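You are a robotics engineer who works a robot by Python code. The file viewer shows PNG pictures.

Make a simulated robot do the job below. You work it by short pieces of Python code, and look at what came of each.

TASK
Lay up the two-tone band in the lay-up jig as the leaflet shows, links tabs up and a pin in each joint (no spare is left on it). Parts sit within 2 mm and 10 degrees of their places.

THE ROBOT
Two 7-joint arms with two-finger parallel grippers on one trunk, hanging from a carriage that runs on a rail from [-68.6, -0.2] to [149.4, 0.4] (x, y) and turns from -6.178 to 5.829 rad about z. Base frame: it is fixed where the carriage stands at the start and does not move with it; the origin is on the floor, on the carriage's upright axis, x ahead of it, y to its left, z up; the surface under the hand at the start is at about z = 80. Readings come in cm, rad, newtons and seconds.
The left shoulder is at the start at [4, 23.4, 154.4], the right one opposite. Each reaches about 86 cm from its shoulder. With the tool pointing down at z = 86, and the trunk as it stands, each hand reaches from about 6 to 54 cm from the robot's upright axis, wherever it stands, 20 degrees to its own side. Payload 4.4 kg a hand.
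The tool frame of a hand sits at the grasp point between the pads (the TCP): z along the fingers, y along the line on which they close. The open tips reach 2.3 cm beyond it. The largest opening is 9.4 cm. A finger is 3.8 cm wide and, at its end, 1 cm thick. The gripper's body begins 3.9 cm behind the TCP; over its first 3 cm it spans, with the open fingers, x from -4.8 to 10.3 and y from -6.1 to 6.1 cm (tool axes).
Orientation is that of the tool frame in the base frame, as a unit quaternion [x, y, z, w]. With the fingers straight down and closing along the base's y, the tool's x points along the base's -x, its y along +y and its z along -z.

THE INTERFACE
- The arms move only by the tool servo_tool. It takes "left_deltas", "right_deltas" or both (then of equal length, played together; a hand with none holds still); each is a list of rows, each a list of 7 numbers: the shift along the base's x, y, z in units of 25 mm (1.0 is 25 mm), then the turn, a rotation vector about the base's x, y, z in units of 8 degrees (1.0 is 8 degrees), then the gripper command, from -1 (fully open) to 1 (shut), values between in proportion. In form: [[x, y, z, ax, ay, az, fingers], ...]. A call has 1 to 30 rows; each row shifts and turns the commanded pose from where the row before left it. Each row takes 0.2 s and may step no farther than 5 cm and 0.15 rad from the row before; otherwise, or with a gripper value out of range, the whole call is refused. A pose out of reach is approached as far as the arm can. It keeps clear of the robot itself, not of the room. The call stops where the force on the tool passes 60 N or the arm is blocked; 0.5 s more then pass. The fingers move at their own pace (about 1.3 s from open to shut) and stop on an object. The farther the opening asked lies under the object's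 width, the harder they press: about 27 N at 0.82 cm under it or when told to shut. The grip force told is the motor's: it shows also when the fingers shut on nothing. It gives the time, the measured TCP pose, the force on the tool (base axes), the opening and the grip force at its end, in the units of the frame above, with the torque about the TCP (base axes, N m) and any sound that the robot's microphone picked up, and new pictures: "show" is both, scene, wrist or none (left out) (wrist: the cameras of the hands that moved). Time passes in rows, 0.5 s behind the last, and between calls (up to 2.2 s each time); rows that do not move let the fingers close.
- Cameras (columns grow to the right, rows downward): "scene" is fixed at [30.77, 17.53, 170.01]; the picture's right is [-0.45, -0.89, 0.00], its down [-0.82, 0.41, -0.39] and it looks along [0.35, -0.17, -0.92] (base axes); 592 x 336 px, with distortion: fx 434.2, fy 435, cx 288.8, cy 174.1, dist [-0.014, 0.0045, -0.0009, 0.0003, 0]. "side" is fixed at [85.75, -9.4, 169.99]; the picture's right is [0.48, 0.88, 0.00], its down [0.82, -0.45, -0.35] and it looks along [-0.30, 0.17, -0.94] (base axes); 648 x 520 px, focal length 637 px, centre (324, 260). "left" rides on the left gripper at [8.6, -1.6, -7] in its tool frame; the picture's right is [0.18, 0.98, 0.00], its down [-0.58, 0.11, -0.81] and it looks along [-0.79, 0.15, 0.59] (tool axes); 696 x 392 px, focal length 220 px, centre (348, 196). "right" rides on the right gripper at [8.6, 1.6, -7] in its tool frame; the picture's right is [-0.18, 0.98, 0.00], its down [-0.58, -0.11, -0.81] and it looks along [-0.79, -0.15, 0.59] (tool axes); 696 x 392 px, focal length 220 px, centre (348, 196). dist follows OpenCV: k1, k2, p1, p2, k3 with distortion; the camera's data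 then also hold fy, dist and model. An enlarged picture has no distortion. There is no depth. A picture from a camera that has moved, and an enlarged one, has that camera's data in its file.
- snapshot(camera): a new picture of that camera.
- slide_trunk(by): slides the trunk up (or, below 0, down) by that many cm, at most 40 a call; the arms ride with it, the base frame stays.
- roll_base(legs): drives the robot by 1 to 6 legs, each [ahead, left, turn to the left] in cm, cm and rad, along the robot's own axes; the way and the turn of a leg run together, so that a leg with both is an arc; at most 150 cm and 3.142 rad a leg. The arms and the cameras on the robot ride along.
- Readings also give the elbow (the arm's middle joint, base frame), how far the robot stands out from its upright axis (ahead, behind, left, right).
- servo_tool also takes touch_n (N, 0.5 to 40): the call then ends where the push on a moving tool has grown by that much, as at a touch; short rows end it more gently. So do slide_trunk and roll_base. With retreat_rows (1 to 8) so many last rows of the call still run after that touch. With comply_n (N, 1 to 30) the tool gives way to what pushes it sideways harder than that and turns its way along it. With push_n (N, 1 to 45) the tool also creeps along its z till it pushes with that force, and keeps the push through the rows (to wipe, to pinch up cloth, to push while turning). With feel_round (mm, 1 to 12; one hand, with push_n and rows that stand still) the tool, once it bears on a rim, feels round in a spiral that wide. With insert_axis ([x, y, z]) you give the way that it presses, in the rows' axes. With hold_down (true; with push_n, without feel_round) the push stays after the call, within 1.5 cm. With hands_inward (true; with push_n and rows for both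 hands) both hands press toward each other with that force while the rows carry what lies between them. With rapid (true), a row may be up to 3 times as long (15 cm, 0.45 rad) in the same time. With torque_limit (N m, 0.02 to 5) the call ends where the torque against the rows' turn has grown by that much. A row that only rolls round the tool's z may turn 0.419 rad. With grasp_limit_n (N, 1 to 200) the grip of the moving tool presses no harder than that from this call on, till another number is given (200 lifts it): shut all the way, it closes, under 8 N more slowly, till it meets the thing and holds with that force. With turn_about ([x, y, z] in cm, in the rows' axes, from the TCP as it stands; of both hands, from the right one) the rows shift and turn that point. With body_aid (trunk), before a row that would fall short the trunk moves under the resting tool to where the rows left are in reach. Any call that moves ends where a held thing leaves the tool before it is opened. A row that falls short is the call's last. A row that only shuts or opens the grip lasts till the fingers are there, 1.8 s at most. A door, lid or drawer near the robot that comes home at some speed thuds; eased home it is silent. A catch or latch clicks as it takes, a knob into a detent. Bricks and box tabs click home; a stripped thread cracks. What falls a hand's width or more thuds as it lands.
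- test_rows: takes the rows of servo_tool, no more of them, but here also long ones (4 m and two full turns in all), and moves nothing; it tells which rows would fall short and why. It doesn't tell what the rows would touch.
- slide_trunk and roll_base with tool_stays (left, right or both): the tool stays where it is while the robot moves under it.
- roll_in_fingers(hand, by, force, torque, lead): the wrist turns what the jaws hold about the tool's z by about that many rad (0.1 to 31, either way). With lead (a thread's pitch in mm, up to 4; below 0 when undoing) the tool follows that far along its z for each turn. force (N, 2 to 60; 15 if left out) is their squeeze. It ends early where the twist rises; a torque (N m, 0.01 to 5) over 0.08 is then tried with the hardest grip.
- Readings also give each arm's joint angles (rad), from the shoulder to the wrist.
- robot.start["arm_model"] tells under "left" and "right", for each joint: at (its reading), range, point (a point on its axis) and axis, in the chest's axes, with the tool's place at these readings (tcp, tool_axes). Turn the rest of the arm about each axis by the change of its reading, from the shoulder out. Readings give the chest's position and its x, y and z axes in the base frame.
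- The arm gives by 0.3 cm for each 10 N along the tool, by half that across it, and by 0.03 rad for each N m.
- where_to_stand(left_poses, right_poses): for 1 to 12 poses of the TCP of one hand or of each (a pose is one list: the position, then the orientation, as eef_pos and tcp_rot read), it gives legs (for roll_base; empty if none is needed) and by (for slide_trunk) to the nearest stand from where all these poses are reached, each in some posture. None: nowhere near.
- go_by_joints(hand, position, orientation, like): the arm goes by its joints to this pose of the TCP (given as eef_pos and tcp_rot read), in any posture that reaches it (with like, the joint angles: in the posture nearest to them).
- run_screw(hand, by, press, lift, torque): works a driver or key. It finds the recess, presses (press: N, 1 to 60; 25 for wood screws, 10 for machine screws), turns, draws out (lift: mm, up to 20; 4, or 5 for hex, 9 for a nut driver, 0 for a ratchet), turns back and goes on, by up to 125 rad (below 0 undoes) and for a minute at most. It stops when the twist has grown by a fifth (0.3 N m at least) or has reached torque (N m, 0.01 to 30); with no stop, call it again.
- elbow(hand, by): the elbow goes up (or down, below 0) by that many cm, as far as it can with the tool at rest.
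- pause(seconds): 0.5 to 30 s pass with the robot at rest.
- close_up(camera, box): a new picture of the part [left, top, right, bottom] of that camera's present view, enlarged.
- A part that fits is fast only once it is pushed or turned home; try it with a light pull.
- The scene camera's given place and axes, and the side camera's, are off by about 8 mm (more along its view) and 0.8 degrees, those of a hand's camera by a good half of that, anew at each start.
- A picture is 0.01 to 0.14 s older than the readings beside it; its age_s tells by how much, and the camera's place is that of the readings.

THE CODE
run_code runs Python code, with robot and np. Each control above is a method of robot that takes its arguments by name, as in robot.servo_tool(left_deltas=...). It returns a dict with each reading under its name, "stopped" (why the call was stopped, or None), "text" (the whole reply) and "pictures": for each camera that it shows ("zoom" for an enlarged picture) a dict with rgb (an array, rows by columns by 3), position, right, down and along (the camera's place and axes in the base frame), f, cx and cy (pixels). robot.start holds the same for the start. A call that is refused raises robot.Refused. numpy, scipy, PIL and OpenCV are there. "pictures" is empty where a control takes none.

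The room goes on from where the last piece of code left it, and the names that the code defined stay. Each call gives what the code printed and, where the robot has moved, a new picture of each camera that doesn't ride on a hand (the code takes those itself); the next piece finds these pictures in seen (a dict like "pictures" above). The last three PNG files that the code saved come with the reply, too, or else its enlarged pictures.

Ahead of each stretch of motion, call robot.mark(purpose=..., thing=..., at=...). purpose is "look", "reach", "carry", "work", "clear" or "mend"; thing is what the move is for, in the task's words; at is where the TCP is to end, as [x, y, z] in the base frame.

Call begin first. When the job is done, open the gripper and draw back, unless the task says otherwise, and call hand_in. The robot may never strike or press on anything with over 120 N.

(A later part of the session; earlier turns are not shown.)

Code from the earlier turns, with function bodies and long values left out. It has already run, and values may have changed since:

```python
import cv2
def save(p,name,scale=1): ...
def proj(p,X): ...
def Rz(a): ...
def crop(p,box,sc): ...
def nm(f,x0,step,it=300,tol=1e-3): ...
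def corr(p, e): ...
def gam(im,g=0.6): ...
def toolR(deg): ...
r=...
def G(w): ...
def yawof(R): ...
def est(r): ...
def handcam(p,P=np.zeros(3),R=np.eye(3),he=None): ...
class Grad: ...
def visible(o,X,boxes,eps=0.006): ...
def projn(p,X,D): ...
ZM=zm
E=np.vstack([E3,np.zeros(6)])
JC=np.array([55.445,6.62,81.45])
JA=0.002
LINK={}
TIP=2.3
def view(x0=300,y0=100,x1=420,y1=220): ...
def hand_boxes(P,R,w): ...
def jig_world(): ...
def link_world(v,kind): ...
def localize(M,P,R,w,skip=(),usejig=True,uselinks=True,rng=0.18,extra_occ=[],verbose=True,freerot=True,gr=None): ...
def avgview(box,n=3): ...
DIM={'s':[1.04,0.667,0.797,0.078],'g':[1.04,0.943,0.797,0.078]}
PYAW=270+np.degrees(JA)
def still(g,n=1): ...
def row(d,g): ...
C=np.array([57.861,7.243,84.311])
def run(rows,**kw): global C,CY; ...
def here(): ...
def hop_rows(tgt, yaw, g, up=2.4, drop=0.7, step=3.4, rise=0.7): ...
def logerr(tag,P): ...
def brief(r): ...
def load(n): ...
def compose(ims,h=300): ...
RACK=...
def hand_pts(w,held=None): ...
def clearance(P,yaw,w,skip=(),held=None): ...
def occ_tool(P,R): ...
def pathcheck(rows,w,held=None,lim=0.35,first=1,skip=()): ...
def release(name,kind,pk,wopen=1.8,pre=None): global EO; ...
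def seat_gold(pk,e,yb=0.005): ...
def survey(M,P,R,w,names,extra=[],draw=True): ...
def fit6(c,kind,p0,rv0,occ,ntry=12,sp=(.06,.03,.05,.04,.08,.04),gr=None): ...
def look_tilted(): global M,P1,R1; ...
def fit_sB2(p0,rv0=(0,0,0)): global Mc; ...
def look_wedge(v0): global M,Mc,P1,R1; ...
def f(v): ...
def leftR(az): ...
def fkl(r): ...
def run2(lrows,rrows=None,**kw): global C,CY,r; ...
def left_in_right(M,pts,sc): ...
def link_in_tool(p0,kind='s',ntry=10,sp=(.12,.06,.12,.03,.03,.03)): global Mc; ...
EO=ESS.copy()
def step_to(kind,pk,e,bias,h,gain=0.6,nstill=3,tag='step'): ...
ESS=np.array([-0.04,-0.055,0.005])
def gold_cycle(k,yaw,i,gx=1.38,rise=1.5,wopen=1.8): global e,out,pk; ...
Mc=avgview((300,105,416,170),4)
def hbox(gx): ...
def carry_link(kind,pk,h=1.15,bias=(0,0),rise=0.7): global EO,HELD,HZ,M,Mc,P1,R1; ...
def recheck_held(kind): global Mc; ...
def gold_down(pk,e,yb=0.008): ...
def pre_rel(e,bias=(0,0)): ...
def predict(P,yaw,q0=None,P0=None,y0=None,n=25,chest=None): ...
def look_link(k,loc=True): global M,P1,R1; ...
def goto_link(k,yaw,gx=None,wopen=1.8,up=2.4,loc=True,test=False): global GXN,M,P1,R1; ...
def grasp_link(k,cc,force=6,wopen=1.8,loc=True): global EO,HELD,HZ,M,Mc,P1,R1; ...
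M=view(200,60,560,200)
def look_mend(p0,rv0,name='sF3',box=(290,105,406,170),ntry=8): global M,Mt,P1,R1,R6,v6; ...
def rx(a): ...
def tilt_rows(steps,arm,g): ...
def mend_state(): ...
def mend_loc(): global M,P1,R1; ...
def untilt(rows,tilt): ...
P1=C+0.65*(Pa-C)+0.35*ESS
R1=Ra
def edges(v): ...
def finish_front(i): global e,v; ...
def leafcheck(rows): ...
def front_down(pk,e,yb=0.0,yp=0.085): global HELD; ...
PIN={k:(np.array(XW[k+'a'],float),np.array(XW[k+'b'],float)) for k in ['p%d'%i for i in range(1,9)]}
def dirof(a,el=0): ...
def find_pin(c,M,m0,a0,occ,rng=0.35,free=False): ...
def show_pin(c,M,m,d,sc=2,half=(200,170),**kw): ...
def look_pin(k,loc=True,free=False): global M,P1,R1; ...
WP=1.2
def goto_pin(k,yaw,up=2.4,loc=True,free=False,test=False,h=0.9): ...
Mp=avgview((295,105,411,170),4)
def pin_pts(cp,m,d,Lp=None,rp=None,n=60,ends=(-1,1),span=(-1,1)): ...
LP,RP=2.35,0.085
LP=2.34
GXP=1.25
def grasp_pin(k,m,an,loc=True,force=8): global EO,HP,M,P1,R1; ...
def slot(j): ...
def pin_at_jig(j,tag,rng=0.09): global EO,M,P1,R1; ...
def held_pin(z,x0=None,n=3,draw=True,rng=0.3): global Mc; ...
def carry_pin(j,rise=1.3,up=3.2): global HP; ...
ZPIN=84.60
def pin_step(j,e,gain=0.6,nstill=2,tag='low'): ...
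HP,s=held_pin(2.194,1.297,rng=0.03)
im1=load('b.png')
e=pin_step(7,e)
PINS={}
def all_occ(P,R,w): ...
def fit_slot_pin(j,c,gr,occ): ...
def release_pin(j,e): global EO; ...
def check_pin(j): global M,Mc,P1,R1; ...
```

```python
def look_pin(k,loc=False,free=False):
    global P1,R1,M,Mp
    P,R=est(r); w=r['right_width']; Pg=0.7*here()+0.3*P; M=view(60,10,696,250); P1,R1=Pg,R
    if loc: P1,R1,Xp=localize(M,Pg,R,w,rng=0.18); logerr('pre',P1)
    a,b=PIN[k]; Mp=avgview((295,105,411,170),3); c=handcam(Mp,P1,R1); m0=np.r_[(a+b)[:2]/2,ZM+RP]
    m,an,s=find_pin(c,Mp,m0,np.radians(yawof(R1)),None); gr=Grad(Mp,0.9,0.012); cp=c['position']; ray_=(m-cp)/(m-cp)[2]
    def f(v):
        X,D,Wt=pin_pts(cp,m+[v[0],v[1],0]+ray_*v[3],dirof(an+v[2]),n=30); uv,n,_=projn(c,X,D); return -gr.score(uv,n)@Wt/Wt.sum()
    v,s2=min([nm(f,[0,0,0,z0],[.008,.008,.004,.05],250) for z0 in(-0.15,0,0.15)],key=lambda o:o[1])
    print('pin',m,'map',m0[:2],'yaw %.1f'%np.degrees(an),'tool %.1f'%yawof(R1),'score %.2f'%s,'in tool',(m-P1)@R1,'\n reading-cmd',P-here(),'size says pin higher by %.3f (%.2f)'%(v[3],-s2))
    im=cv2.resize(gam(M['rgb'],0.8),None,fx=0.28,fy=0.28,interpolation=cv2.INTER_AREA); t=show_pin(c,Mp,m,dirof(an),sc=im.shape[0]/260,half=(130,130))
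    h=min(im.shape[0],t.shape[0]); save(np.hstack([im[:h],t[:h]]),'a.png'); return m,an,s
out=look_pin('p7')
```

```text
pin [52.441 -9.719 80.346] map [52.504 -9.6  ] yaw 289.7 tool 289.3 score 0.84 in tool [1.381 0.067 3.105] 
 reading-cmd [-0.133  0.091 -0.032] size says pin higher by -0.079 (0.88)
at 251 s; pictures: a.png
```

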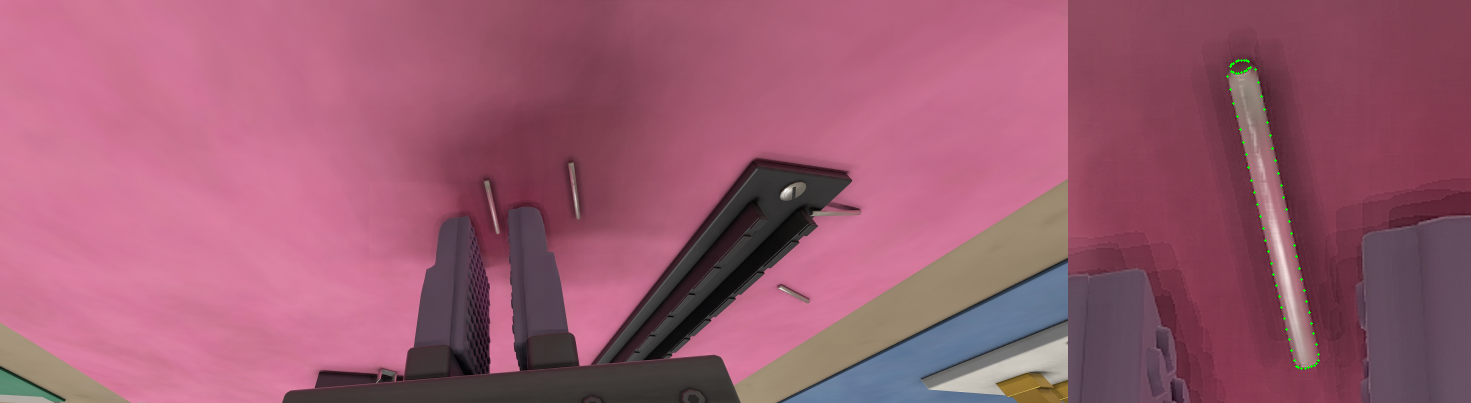

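```python
def grasp_pin(k,m,an,loc=False,force=8,dz=-0.055):
    global P1,R1,EO,M,HP
    dyaw=(np.degrees(an)-yawof(R1)+90)%180-90; dyaw=dyaw if abs(dyaw)>0.7 else 0.0; yaw=yawof(R1)+dyaw; assert abs(dyaw)<8
    tgt=np.r_[m[:2]-GXP*toolR(yaw)[:2,0],ZM+TIP+dz]
    EO=P1-C; EO[2]=ESS[2]; d=tgt-here(); g=G(WP)
    rows=[row([d[0],d[1],d[2]*0.45],g),row([0,0,d[2]*0.35],g),row([0,0,d[2]*0.14],g),row([0,0,d[2]*0.06],g)]; rows[0][5]=dyaw/8
    run(rows+still(g,1)+still(1,1),grasp_limit_n=force)
    P,R=est(r); w=r['right_width']; z=2.2
    if loc: M=view(60,10,696,250); P1,R1,Xp=localize(M,here(),R,w,rng=0.09); logerr('grasp',P1); z=0.5*z+0.5*(P1[2]-(ZM+RP))
    EO=ESS.copy(); print('pin z in tool',z,'by reading %.2f'%(P[2]-ZM-RP),'width',w,'grip',r['right_grasp_force'])
    HP,s=held_pin(float(np.clip(z,2.17,2.27))); PIN.pop(k); assert s>0.65
    return s
m,an,s=out
grasp_pin('p7',m,an); im1=load('b.png'); e,s=carry_pin(6); compose([im1,load('b.png'),load('a.png')],400)
```

```text
t 254.2  w 0.09 F [ 0.1 -0.2 -0.1] elb [ 45. -31. 121.] leaf 9 q7 -0.562
pin z in tool 2.2 by reading 2.13 width 0.09 grip 8.0
held pin [1.26  0.006 2.2  ] score 0.82
path rows 11 least clearance (0.35, 'gP2', np.float64(11.0))
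t 256.8  w 0.06 F [ 0.4  0.4 -0.7] elb [ 48. -21. 114.] leaf 15 q7 -0.246
held pin [1.27 0.01 2.2 ] score 0.83
pin moved in the fingers by [0.009 0.004 0.   ]
loc n 4717 shift [-0.003  0.085  0.048] rot(deg) [ 0.014  0.013 -0.001] score 0.70
err vs command hover [-0.043  0.03   0.053]
hover tcp [56.973  7.939 84.948] yaw -0.20 tilt [-0.09 -0.23] pin rel slot [0.016 0.037 1.303]
at 257 s; pictures: scene, side, c.png
```

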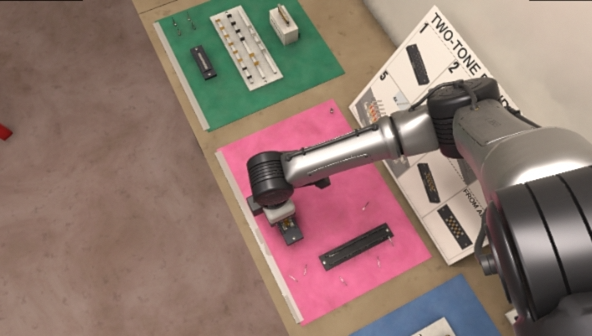

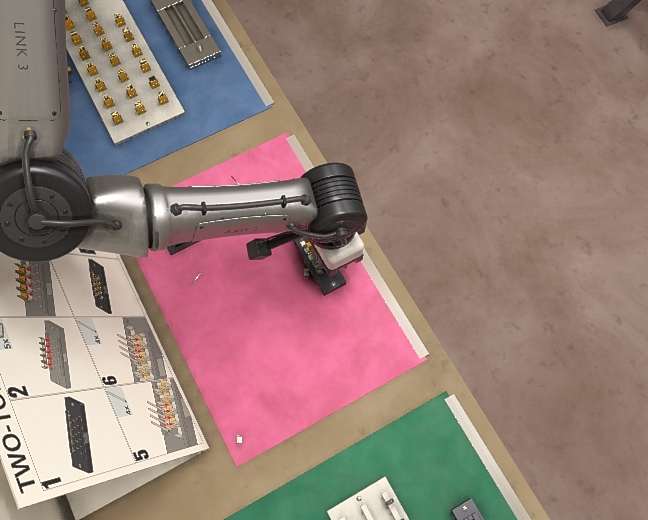

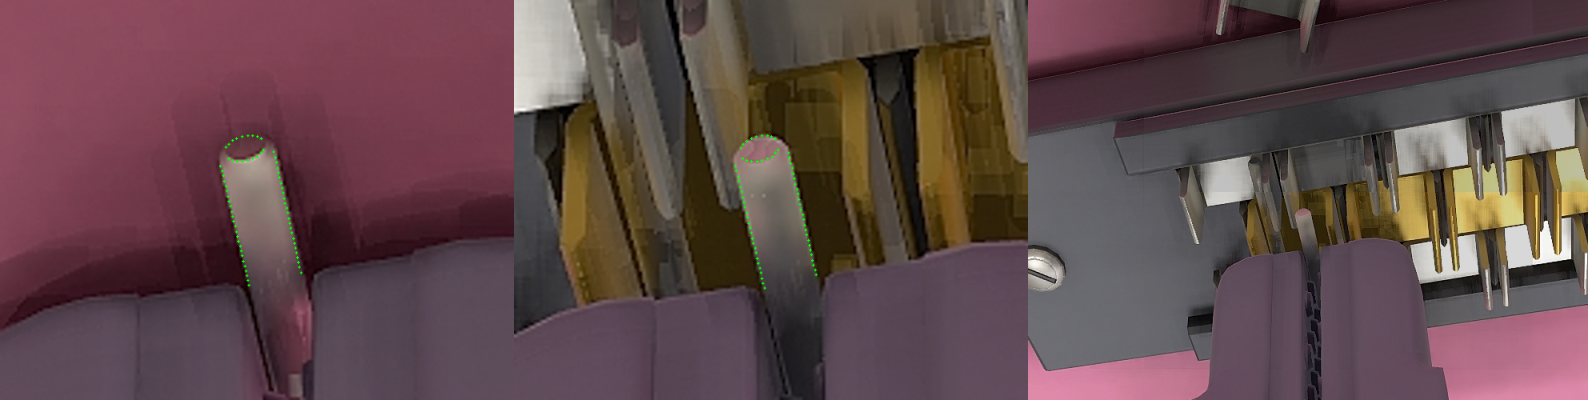

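```python
def finish_pin(j,e,yb=-0.015):
    B=np.array([0,yb,0])
    e=pin_step(j,e-B)
    for t in range(2):
        if abs(e[0])<0.05 and abs(e[1]-yb)<0.05 and P1[2]<ZPIN+0.08: break
        e=pin_step(j,e-B,gain=0.6,tag='trim')
    if abs(e[0])<0.06 and abs(e[1]-yb)<0.06: return release_pin(j,e-B)
    print('NOT RELEASED'); return 0
s=finish_pin(6,e)
```

```text
t 257.6  w 0.06 F [-0.2 -0.2  0.2] elb [ 48. -21. 113.] leaf 15 q7 -0.25
loc n 4634 shift [-0.01   0.019 -0.044] rot(deg) [ 0.02   0.017 -0.01 ] score 0.69
err vs command low [-0.053  0.05   0.009]
low tcp [56.953  7.927 84.556] yaw -0.12 tilt [-0.1  -0.22] pin rel slot [-0.003  0.025  0.911]
t 258.5  w 1.14 F [-0.2  0.3  1.1] elb [ 48. -21. 113.] leaf 15 q7 -0.25
loc n 4749 shift [ 0.001  0.021 -0.017] rot(deg) [ 0.005  0.018 -0.031] score 0.68
slot 6 offset mm [0.15 0.47] yaw -0.5 score 0.88 visible 123 end pts 23
at 259 s; pictures: scene, side, a.png, b.png
```

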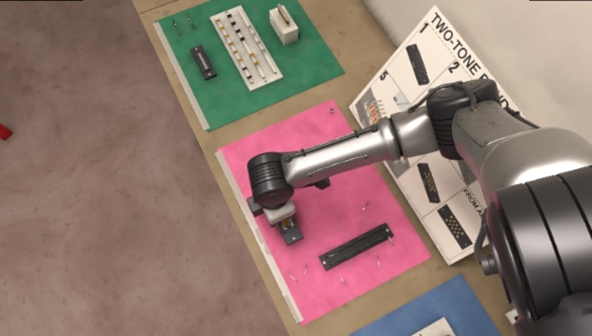

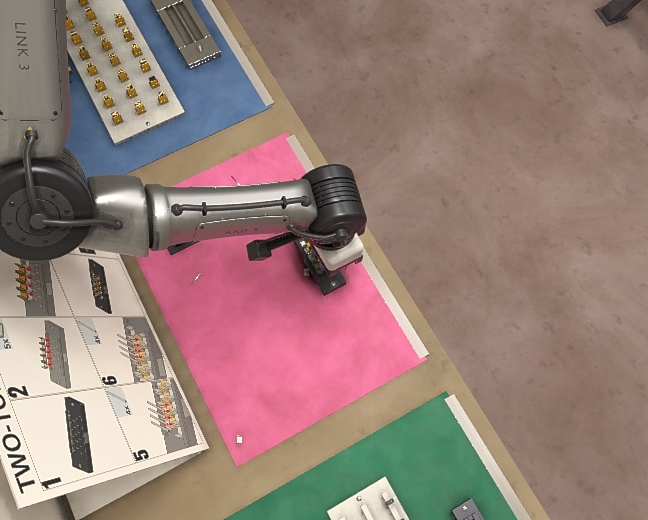

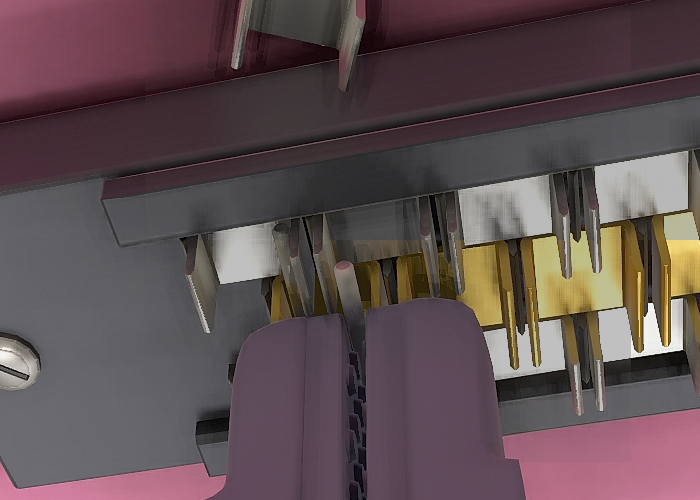

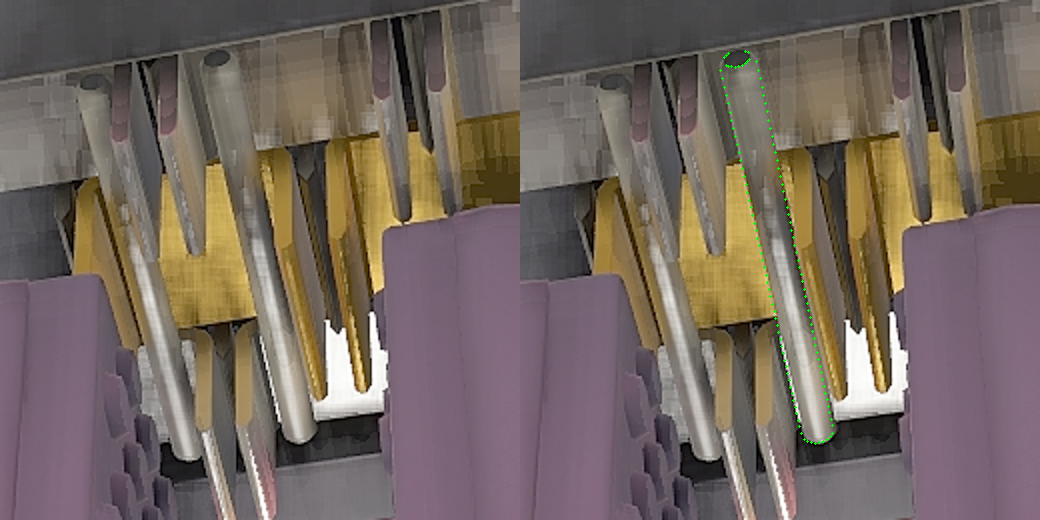

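```python
ZPIN=84.625
def goto_pin(k,yaw,up=2.4,loc=False,free=False,test=False,h=0.9):
    a,b=PIN[k]; tgt=np.r_[(a+b)[:2]/2-GXP*toolR(yaw)[:2,0],ZM+h+TIP]
    rows=hop_rows(tgt,yaw,G(WP),up=up); pathcheck(rows,WP); print('leaflet',leafcheck(rows)); assert leafcheck(rows)>1.0
    if test: print(robot.test_rows(right_deltas=rows[:30])['text']); return
    robot.mark(purpose='reach',thing='pin',at=[float(tgt[0]),float(tgt[1]),ZM+TIP])
    run(rows); return look_pin(k,loc,free)
out=goto_pin('p6',295.6)
```

```text
path rows 11 least clearance (0.72, 'gP1', np.float64(1.0))
leaflet 1.691617518794045
t 261.0  w 1.14 F [-0.8  0.5  0.4] elb [ 44. -32. 123.] leaf 10 q7 -0.574
pin [ 49.848 -10.785  80.346] map [ 49.848 -10.673] yaw 295.6 tool 295.3 score 0.84 in tool [1.38  0.016 3.09 ] 
 reading-cmd [-0.115  0.022 -0.072] size says pin higher by -0.030 (0.87)
at 261 s; pictures: scene, side, a.png
```

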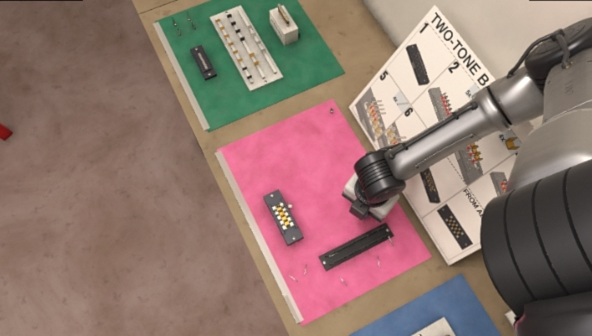

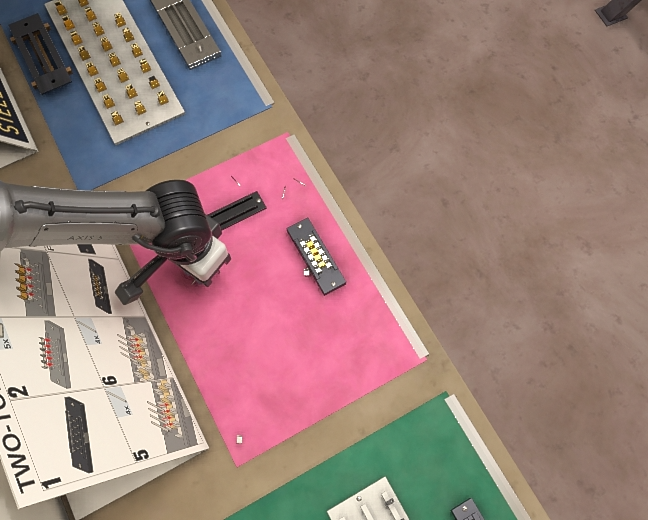

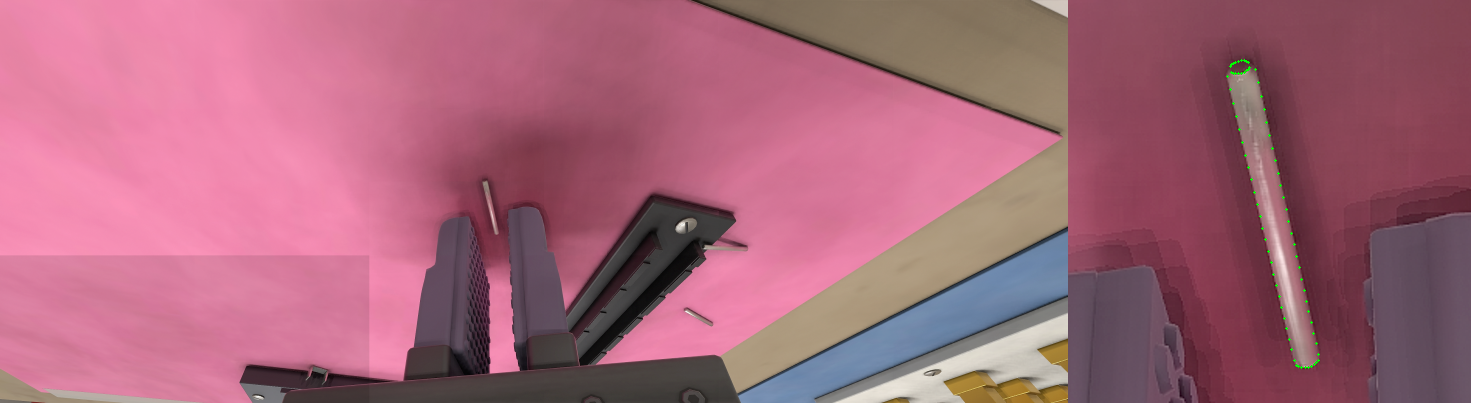

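```python
m,an,s=out
M8a=avgview((425,125,541,190),4); V8a=(M8a,P1.copy(),R1.copy()); save(gam(M8a['rgb'],0.6),'a.png',2)
print(RACK)
```

```text
[(array([[1., 0., 0.],
       [0., 1., 0.],
       [0., 0., 1.]]), array([0., 0., 0.]), (41.25, -12.6, 80), (44.8, 3.85, 80.72)), (array([[1., 0., 0.],
       [0., 1., 0.],
       [0., 0., 1.]]), array([0., 0., 0.]), (41.85, -11.45, 80), (42.35, 2.7, 81.5)), (array([[1., 0., 0.],
       [0., 1., 0.],
       [0., 0., 1.]]), array([0., 0., 0.]), (43.7, -11.45, 80), (44.2, 2.7, 81.5))]
at 261 s; pictures: a.png
```

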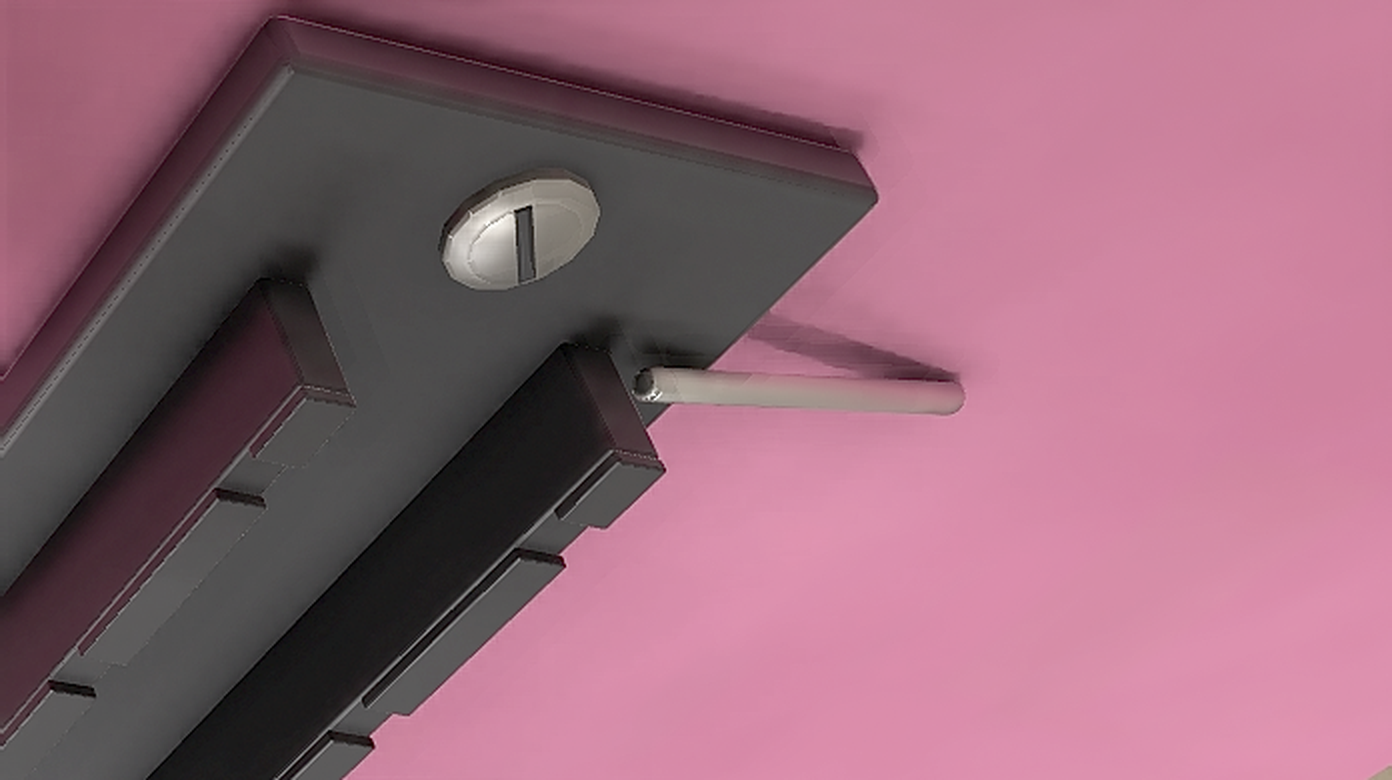

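```python
def do_pin(k,j,out,loc=False,**kw):
    global e
    m,an,s=out; assert s>0.7
    grasp_pin(k,m,an,loc=loc); ims=[load('b.png')]; e,s=carry_pin(j,**kw); ims.append(load('b.png'))
    if s>0.68 and r['right_width']<0.25 and max(abs(e[0]),abs(e[1]))<0.25:
        s=finish_pin(j,e,yb=-0.03); ims.append(load('b.png'))
    else: print('HALT')
    compose(ims,400)
do_pin('p6',5,out)
```

```text
t 263.3  w 0.07 F [-0.1 -0.  -0. ] elb [ 44. -32. 122.] leaf 10 q7 -0.585
pin z in tool 2.2 by reading 2.16 width 0.07 grip 26.8
held pin [ 1.101 -0.012  2.2  ] score 0.87
path rows 11 least clearance (0.35, 'gP1', np.float64(11.0))
t 266.0  w 0.07 F [ 0.   0.2 -0.3] elb [ 47. -21. 113.] leaf 15 q7 -0.246
held pin [ 1.104 -0.011  2.2  ] score 0.86
pin moved in the fingers by [0.003 0.002 0.   ]
loc n 4683 shift [0.003 0.107 0.075] rot(deg) [ 0.008  0.007 -0.002] score 0.68
err vs command hover [-0.037  0.052  0.08 ]
hover tcp [56.361  7.8   84.975] yaw -0.12 tilt [-0.09 -0.07] pin rel slot [0.025 0.071 1.327]
t 266.8  w 0.07 F [-0.1  0.4 -0.4] elb [ 47. -21. 113.] leaf 15 q7 -0.25
loc n 4516 shift [-0.019  0.038 -0.036] rot(deg) [-0.008  0.004  0.014] score 0.68
err vs command low [-0.057  0.09   0.044]
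low tcp [56.327  7.777 84.589] yaw -0.10 tilt [-0.09  0.07] pin rel slot [-0.009  0.054  0.938]
t 267.6  w 0.07 F [ 0.1 -0.1 -0.3] elb [ 47. -21. 113.] leaf 15 q7 -0.25
loc n 4511 shift [ 0.04  -0.037  0.019] rot(deg) [0.003 0.006 0.003] score 0.69
err vs command trim [-0.016  0.053  0.063]
trim tcp [56.372  7.689 84.644] yaw -0.11 tilt [-0.09  0.08] pin rel slot [ 0.036 -0.033  0.993]
t 268.4  w 1.18 F [-0.1 -0.7 -1.1] elb [ 47. -21. 113.] leaf 15 q7 -0.25
loc n 4374 shift [ 0.012 -0.006 -0.014] rot(deg) [-0.014 -0.001  0.03 ] score 0.68
slot 5 offset mm [-0.02 -0.4 ] yaw -0.7 score 0.77 visible 99 end pts 22
at 268 s; pictures: scene, side, c.png
```

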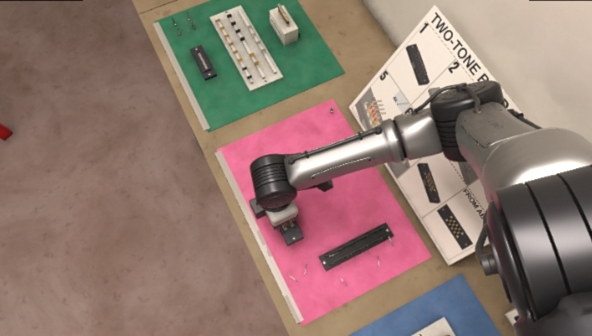

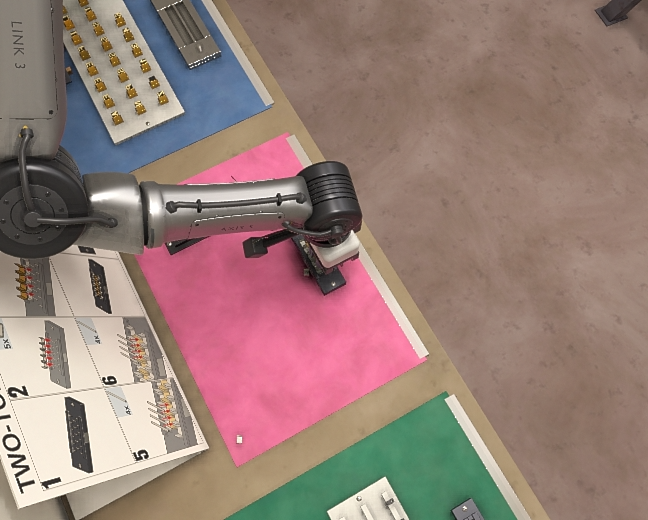

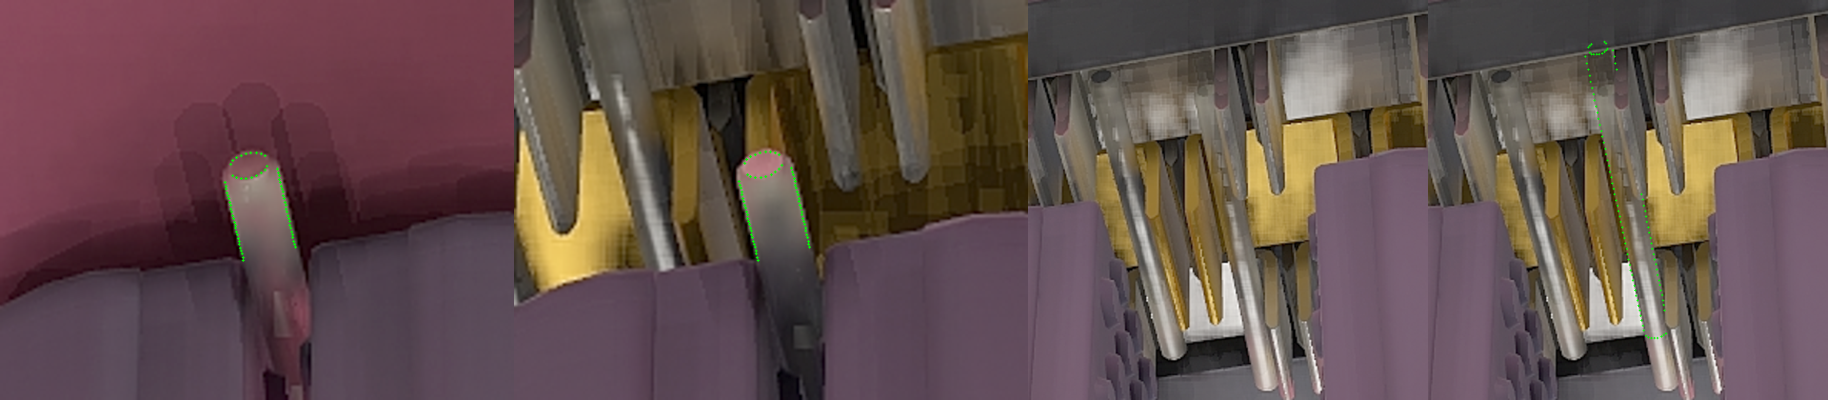

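```python
def fit_pin5(c,gr,occ,m0,a0,el0,sp=(0.02,0.1,0.04,0.01,0.04),ntry=25):
    cp=c['position']; v0=np.r_[m0,a0,el0]; rs=np.random.RandomState(0)
    for rnd in range(2):
        vis=visible(cp,pin_pts(cp,v0[:3],dirof(v0[3],v0[4]),n=50)[0],occ,0.01)
        def f(v):
            X,D,Wt=pin_pts(cp,v[:3],dirof(v[3],v[4]),n=50); uv,n,_=projn(c,X[vis],D[vis]); return -gr.score(uv,n)@Wt[vis]/Wt[vis].sum()
        outs=sorted([nm(f,v0+rs.randn(5)*np.array(sp)*(t>0)*(1 if rnd==0 else .3),[.01,.02,.02,.006,.015],400) for t in range(ntry)],key=lambda o:o[1]); v0=outs[0][0]
    return outs,vis
Mc=avgview((300,100,416,165),5); c=handcam(Mc,P1,R1); gr=Grad(Mc,0.9,0.012); occ=all_occ(P1,R1,r['right_width'])
outs,vis=fit_pin5(c,gr,occ,slot(5)+[0,0.3,0.28],np.pi/2,0.1)
for o in outs[:5]: v=o[0]; print(v[:3]-slot(5),np.degrees(v[3:])-[90,0],round(-o[1],3),'ends',(v[:3]+np.outer([-1,1],dirof(v[3],v[4]))*LP/2-slot(5)).round(2).tolist())
v=outs[0][0]; X=pin_pts(c['position'],v[:3],dirof(v[3],v[4]),n=50)[0]; u0=proj(c,v[:3])[0]; im,off=crop(Mc,[u0[0]-90,u0[1]-150,u0[0]+90,u0[1]+150],3.6); im=gam(im,0.6); im2=im.copy()
for u in (proj(c,X[vis])-off)*3.6: cv2.circle(im2,(int(u[0]),int(u[1])),1,(0,255,0),-1)
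save(np.hstack([im,im2]),'a.png')
```

```text
[-0.023  0.21   0.345] [0.056 5.002] 0.855 ends [[-0.02, -0.96, 0.24], [-0.02, 1.38, 0.45]]
[-0.019  0.228  0.323] [0.046 5.167] 0.855 ends [[-0.02, -0.94, 0.22], [-0.02, 1.39, 0.43]]
[-0.021  0.222  0.331] [0.06  5.107] 0.855 ends [[-0.02, -0.94, 0.23], [-0.02, 1.39, 0.44]]
[-0.019  0.233  0.319] [0.078 5.195] 0.855 ends [[-0.02, -0.93, 0.21], [-0.02, 1.4, 0.42]]
[-0.022  0.213  0.341] [0.061 5.   ] 0.855 ends [[-0.02, -0.95, 0.24], [-0.02, 1.38, 0.44]]
at 268 s; pictures: a.png
```

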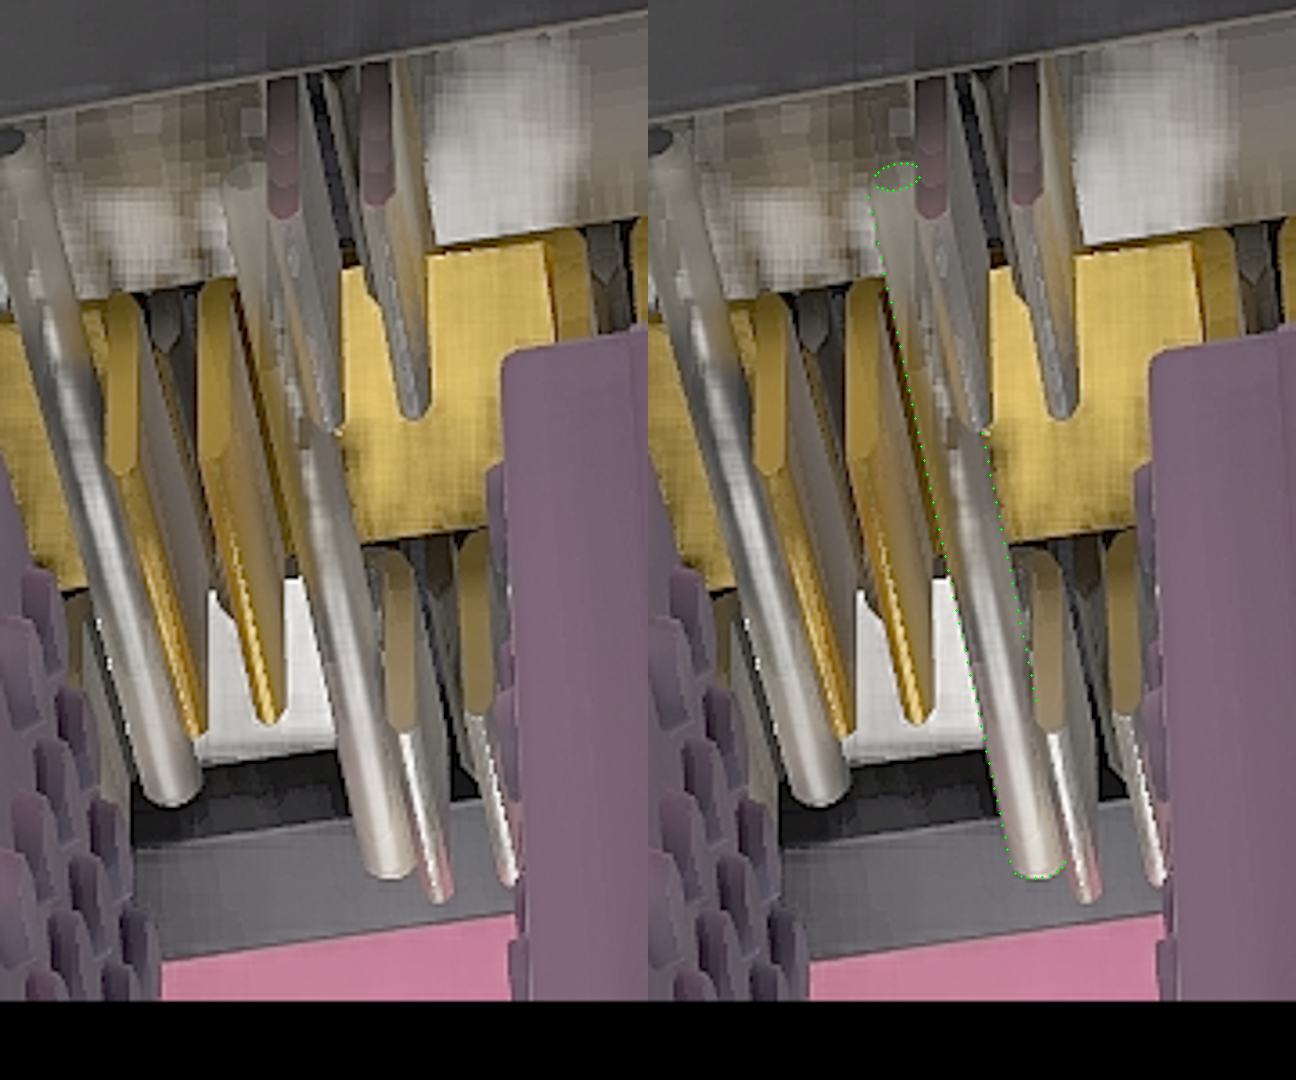

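```python
j=5; S=slot(j); TP=2.29
def face(): return P1+R1@[1.87,0,TP]-S
def push_look(guess=None,fit=True,box=(300,85,416,150)):
    global P1,R1,M,Mc,EO
    P,R=est(r); w=r['right_width']; M=view(200,50,560,190); P1,R1,Xp=localize(M,here(),R,w,rng=0.12); logerr('push',P1); EO=P1-C
    print('finger corner rel slot',face(),'tilt',np.degrees(R1[:2,2]).round(2))
    Mc=avgview(box,3); im=gam(Mc['rgb'],0.6)[:,130:560]; save(im,'a.png',2.4)
tgt=np.array([S[0]+0.08,S[1]+1.87+1.68,JC[2]+0.345+TP]); EO=P1-C; d=tgt-here()
robot.mark(purpose='mend',thing='pin',at=[float(tgt[0]),float(tgt[1]-0.46),float(tgt[2])])
run([row([0,0.3,0.2],G(1.18)),row([d[0],d[1]*0.6,0.05],1),row([0,d[1]*0.4-0.3,-0.1],1),row([0,0,0],1),row([0,0,(d[2]-0.15)*0.6],1),row([0,0,(d[2]-0.15)*0.3],1),row([0,0,(d[2]-0.15)*0.1],1)]+still(1,3))
push_look()
```

```text
t 270.5  w 0.0 F [-0.1 -0.6 -0.1] elb [ 47. -19. 112.] leaf 16 q7 -0.244
loc n 5422 shift [-0.041 -0.066  0.054] rot(deg) [-0.014  0.04  -0.059] score 0.65
err vs command push [-0.046 -0.02   0.104]
finger corner rel slot [0.032 1.617 0.397] tilt [-0.12  0.07]
at 271 s; pictures: scene, side, a.png
```

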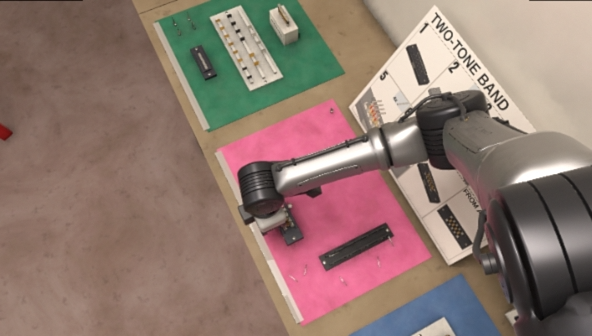

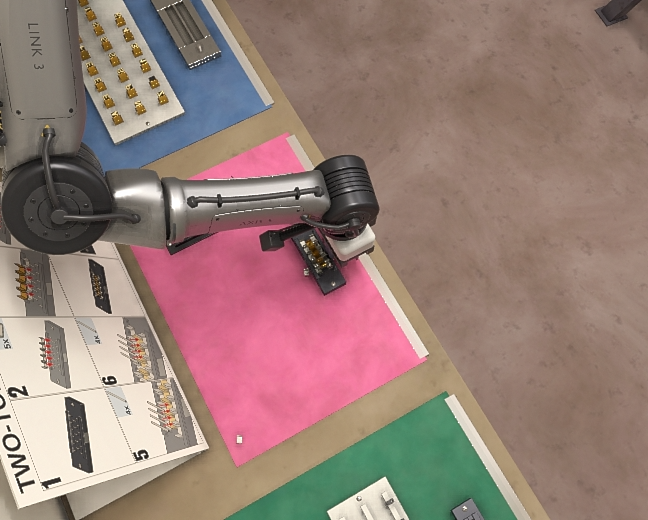

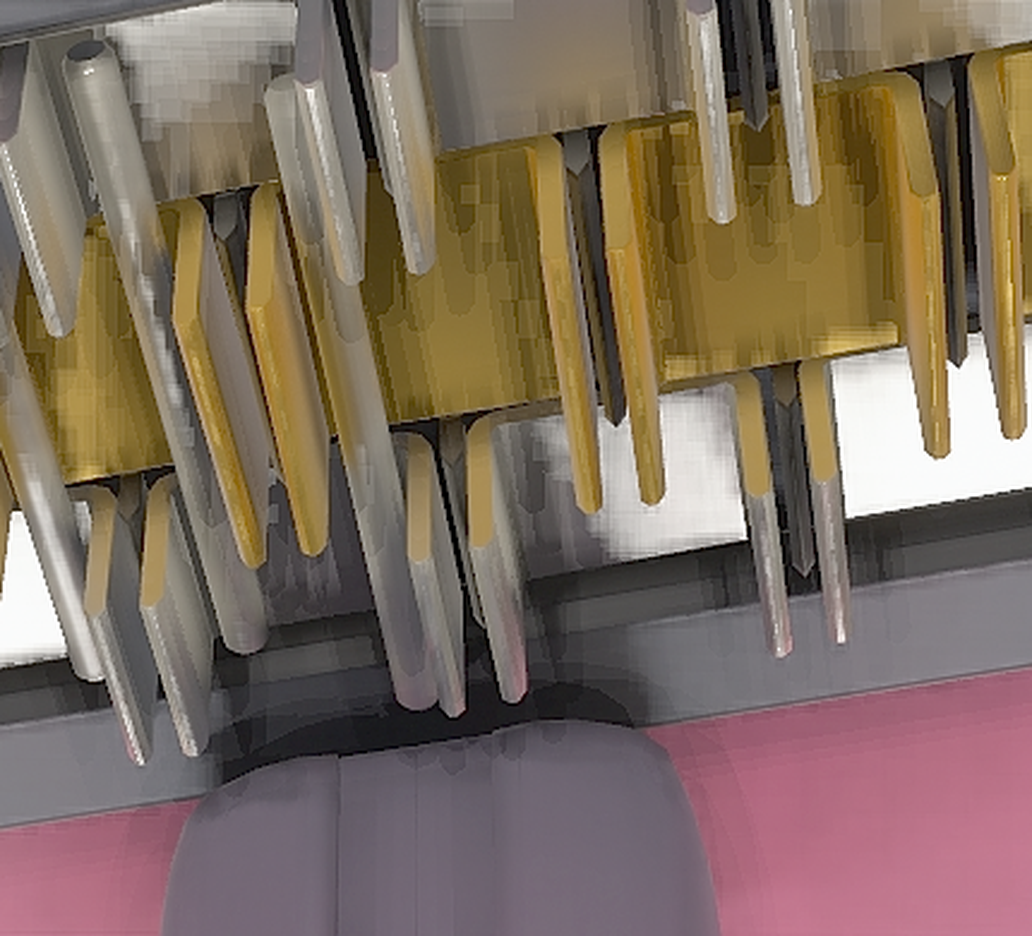

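```python
def push_step(y,z=0.335,zg=0.75,n=3,x=0.07):
    f=face(); d=np.array([(x-f[0])*0.5,y-f[1],(z-f[2])*zg])
    run([row([d[0]*(i==0),d[1]/n,d[2]*(i==0)],1) for i in range(n)]+still(1,3)); push_look()
push_step(1.32)
```

```text
t 271.8  w 0.0 F [-0.1  0.1  0.3] elb [ 47. -19. 112.] leaf 16 q7 -0.246
loc n 5573 shift [ 0.001  0.037 -0.03 ] rot(deg) [ 0.001  0.039 -0.043] score 0.64
err vs command push [-0.045  0.017  0.074]
finger corner rel slot [0.053 1.357 0.32 ] tilt [-0.12  0.08]
at 272 s; pictures: scene, side, a.png
```

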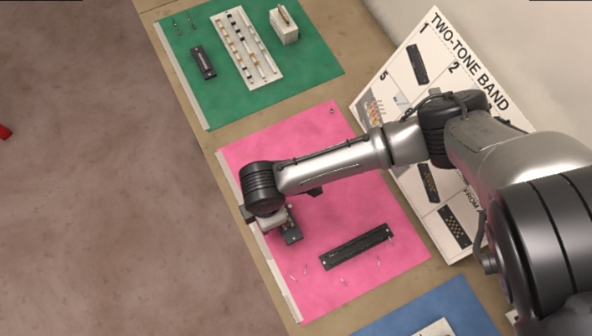

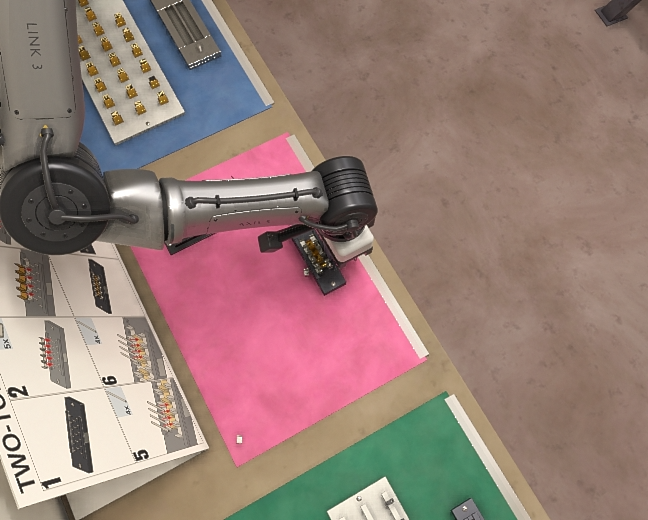

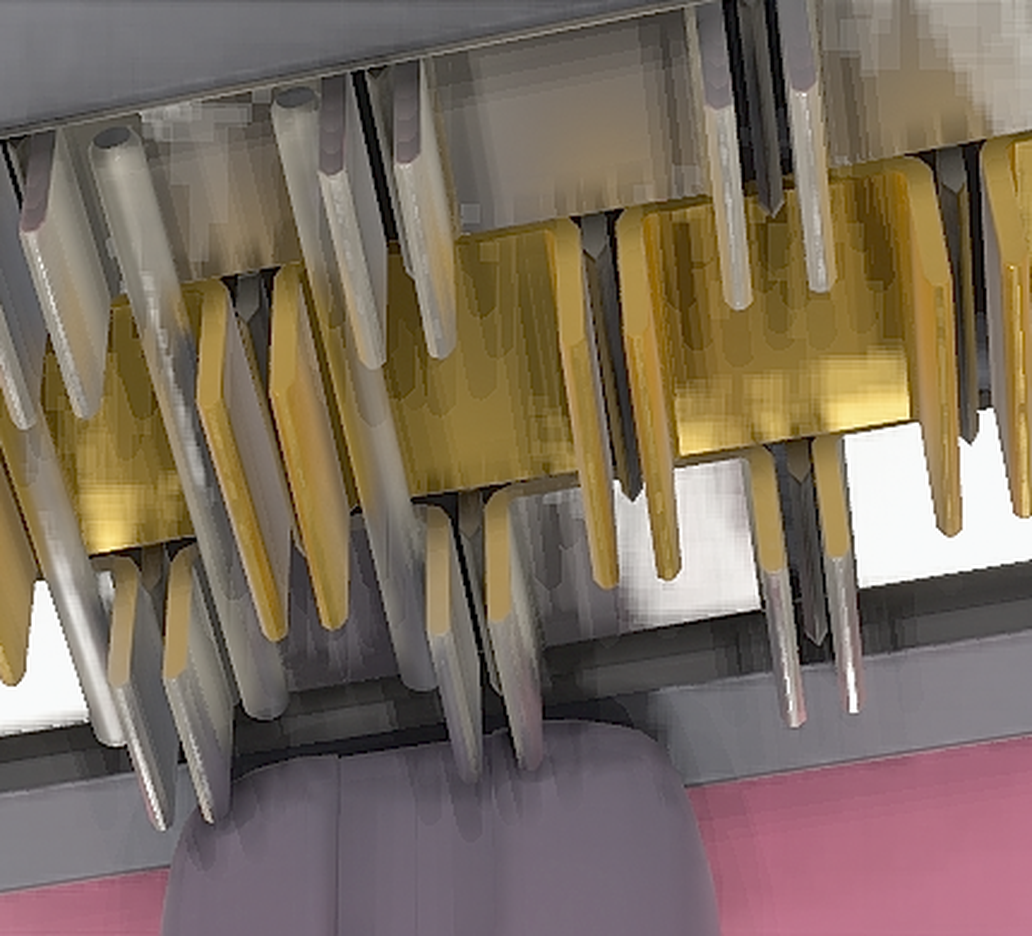

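```python
Mc=avgview((290,78,406,143),3); c=handcam(Mc,P1,R1); gr=Grad(Mc,0.9,0.012); occ=all_occ(P1,R1,0.0)
for jj in (5,6,7): m_,d_,s_,vis=fit_slot_pin(jj,c,gr,occ); PINS[jj]=(m_,d_,s_)
im=survey(M,P1,R1,0.0,['sB0','sB1','sB2','sB3','sB4','gP0','gP1','gP2','gP3','sF0','sF1','sF2','sF3','sF4']); save(im[50:600,450:1500],'a.png',1.3)
```

```text
slot 5 offset mm [-0.11  0.26] yaw -0.2 score 0.87 visible 100 end pts 25
slot 6 offset mm [0.1  0.43] yaw -0.3 score 0.88 visible 103 end pts 27
slot 7 offset mm [0.12 0.53] yaw -0.1 score 0.87 visible 97 end pts 22
sB0 [-0.07  0.13] yaw -0.4 score 0.72
sB1 [-0.1   0.19] yaw -0.1 score 0.74
sB2 [0.23 0.2 ] yaw -0.8 score 0.78
sB3 [0.22 0.02] yaw -0.1 score 0.70
sB4 [0.18 0.  ] yaw -0.1 score 0.67
gP0 [-0.18 -0.15] yaw -0.1 score 0.78
gP1 [-0.    0.02] yaw -0.7 score 0.78
gP2 [-0.19 -0.19] yaw -0.9 score 0.72
gP3 [-0.17 -0.18] yaw 0.7 score 0.70
sF0 [ 0.28 -0.52] yaw 0.3 score 0.80
sF1 [ 0.17 -0.41] yaw 0.7 score 0.78
sF2 [ 0.13 -0.23] yaw 0.3 score 0.76
sF3 [ 0.03 -0.02] yaw -0.4 score 0.66
sF4 [-0.11 -0.05] yaw -0.6 score 0.72
at 272 s; pictures: a.png
```

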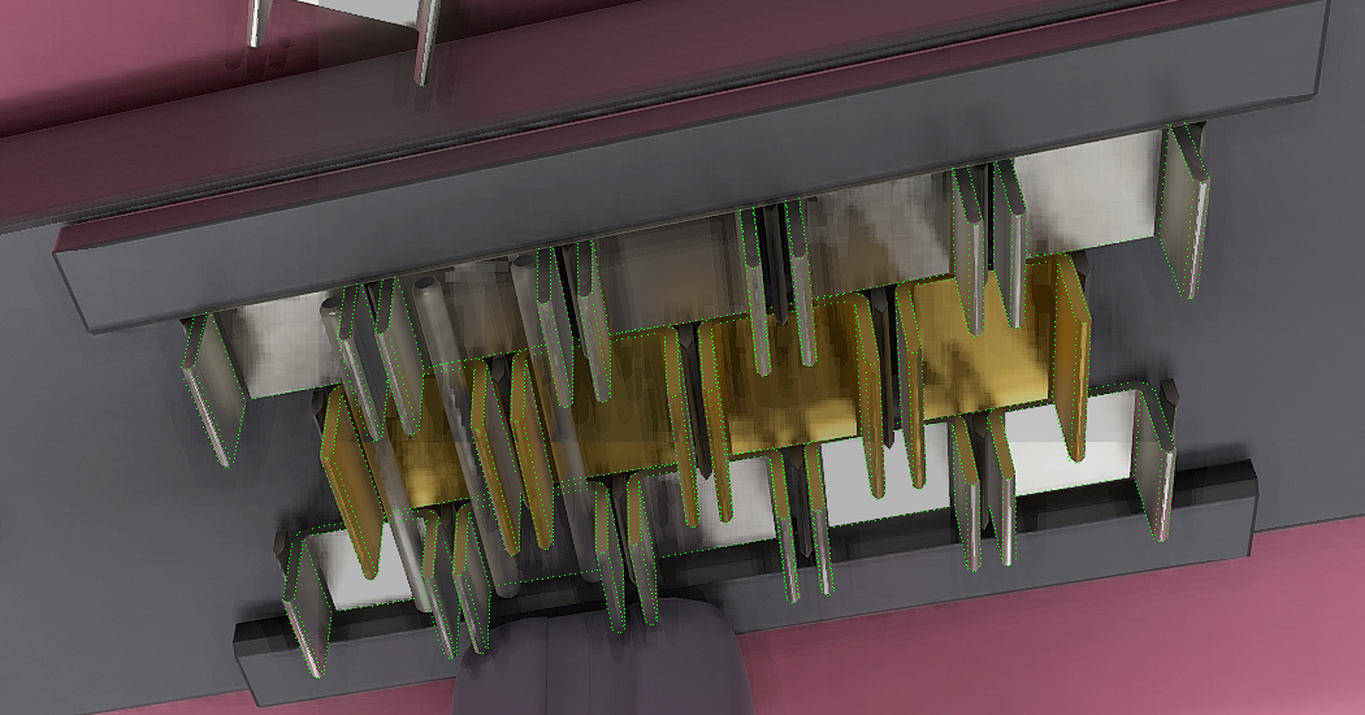

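```python
def obstacles(skip=()):
    R=Rz(JA); ob=[('jig',(R,JC,(-5.95,-1.87,-1.2),(5.95,1.87,0)))]+[('rail',(R,JC,(-3.6,y,0),(3.6,y+0.57,0.3))) for y in(-1.79,1.22)]+[('rack',b) for b in RACK]
    for k,v in LINK.items():
        if k not in skip: L,W,H,t=DIM[k[0]]; ob.append((k,(Rz(v[2]),v[[0,1,3]],(-L/2,-W/2,0),(L/2,W/2,H))))
    for k,(a,b) in PIN.items():
        if k not in skip and k!=CURP: ob.append((k,(Rz(np.arctan2(*(b-a)[[1,0]])),np.r_[(a+b)[:2]/2,ZM],(-1.2,-.09,0),(1.2,.09,max(a[2],b[2])+0.09-ZM))))
    return ob
for k,yw in [('p2',208.9),('p2',388.9),('p3',321.2),('p4',371.9),('p5',340.5)]:
    CURP=k; a,b=PIN[k]; P=np.r_[(a+b)[:2]/2-GXP*toolR(yw)[:2,0],ZM+TIP]; X=hand_pts(WP)@toolR(yw).T+P; print(k,yw,clearance(P,yw,WP),'max y',X[:,1].max().round(2),'min x',X[:,0].min().round(2))
CURP=None
z=robot.close_up(camera='side',box=[215,125,323,212])['pictures']['zoom']; save(z['rgb'],'a.png',1.5); zc=corr(z,E[0])
for k in('p2','p3','p4'): print(k,proj(zc,np.array(PIN[k]))*1.5)
for y in (13,13.5,14,14.5,15): print(y,proj(zc,np.array([45,y,ZM]))*1.5)
```

```text
p2 208.9 [(0.78, 'p3'), (3.5, 'jig')] max y 13.43 min x 41.67
p2 388.9 [(0.09, 'p3'), (3.59, 'rack')] max y 12.22 min x 39.48
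p3 321.2 [(0.0, 'p2'), (1.81, 'rack')] max y 10.66 min x 39.98
p4 371.9 [(2.16, 'rack'), (2.76, 'rack')] max y 3.41 min x 34.68
p5 340.5 [(1.95, 'rack'), (2.55, 'rack')] max y -4.24 min x 34.59
p2 [[707.619 481.874]
 [815.984 544.297]]
p3 [[632.396 550.619]
 [607.269 664.365]]
p4 [[152.02  463.278]
 [228.991 548.446]]
13 [[941.948 540.033]]
13.5 [[966.753 527.926]]
14 [[991.515 515.841]]
14.5 [[1016.235  503.776]]
15 [[1040.911  491.732]]
at 272 s; pictures: a.png
```

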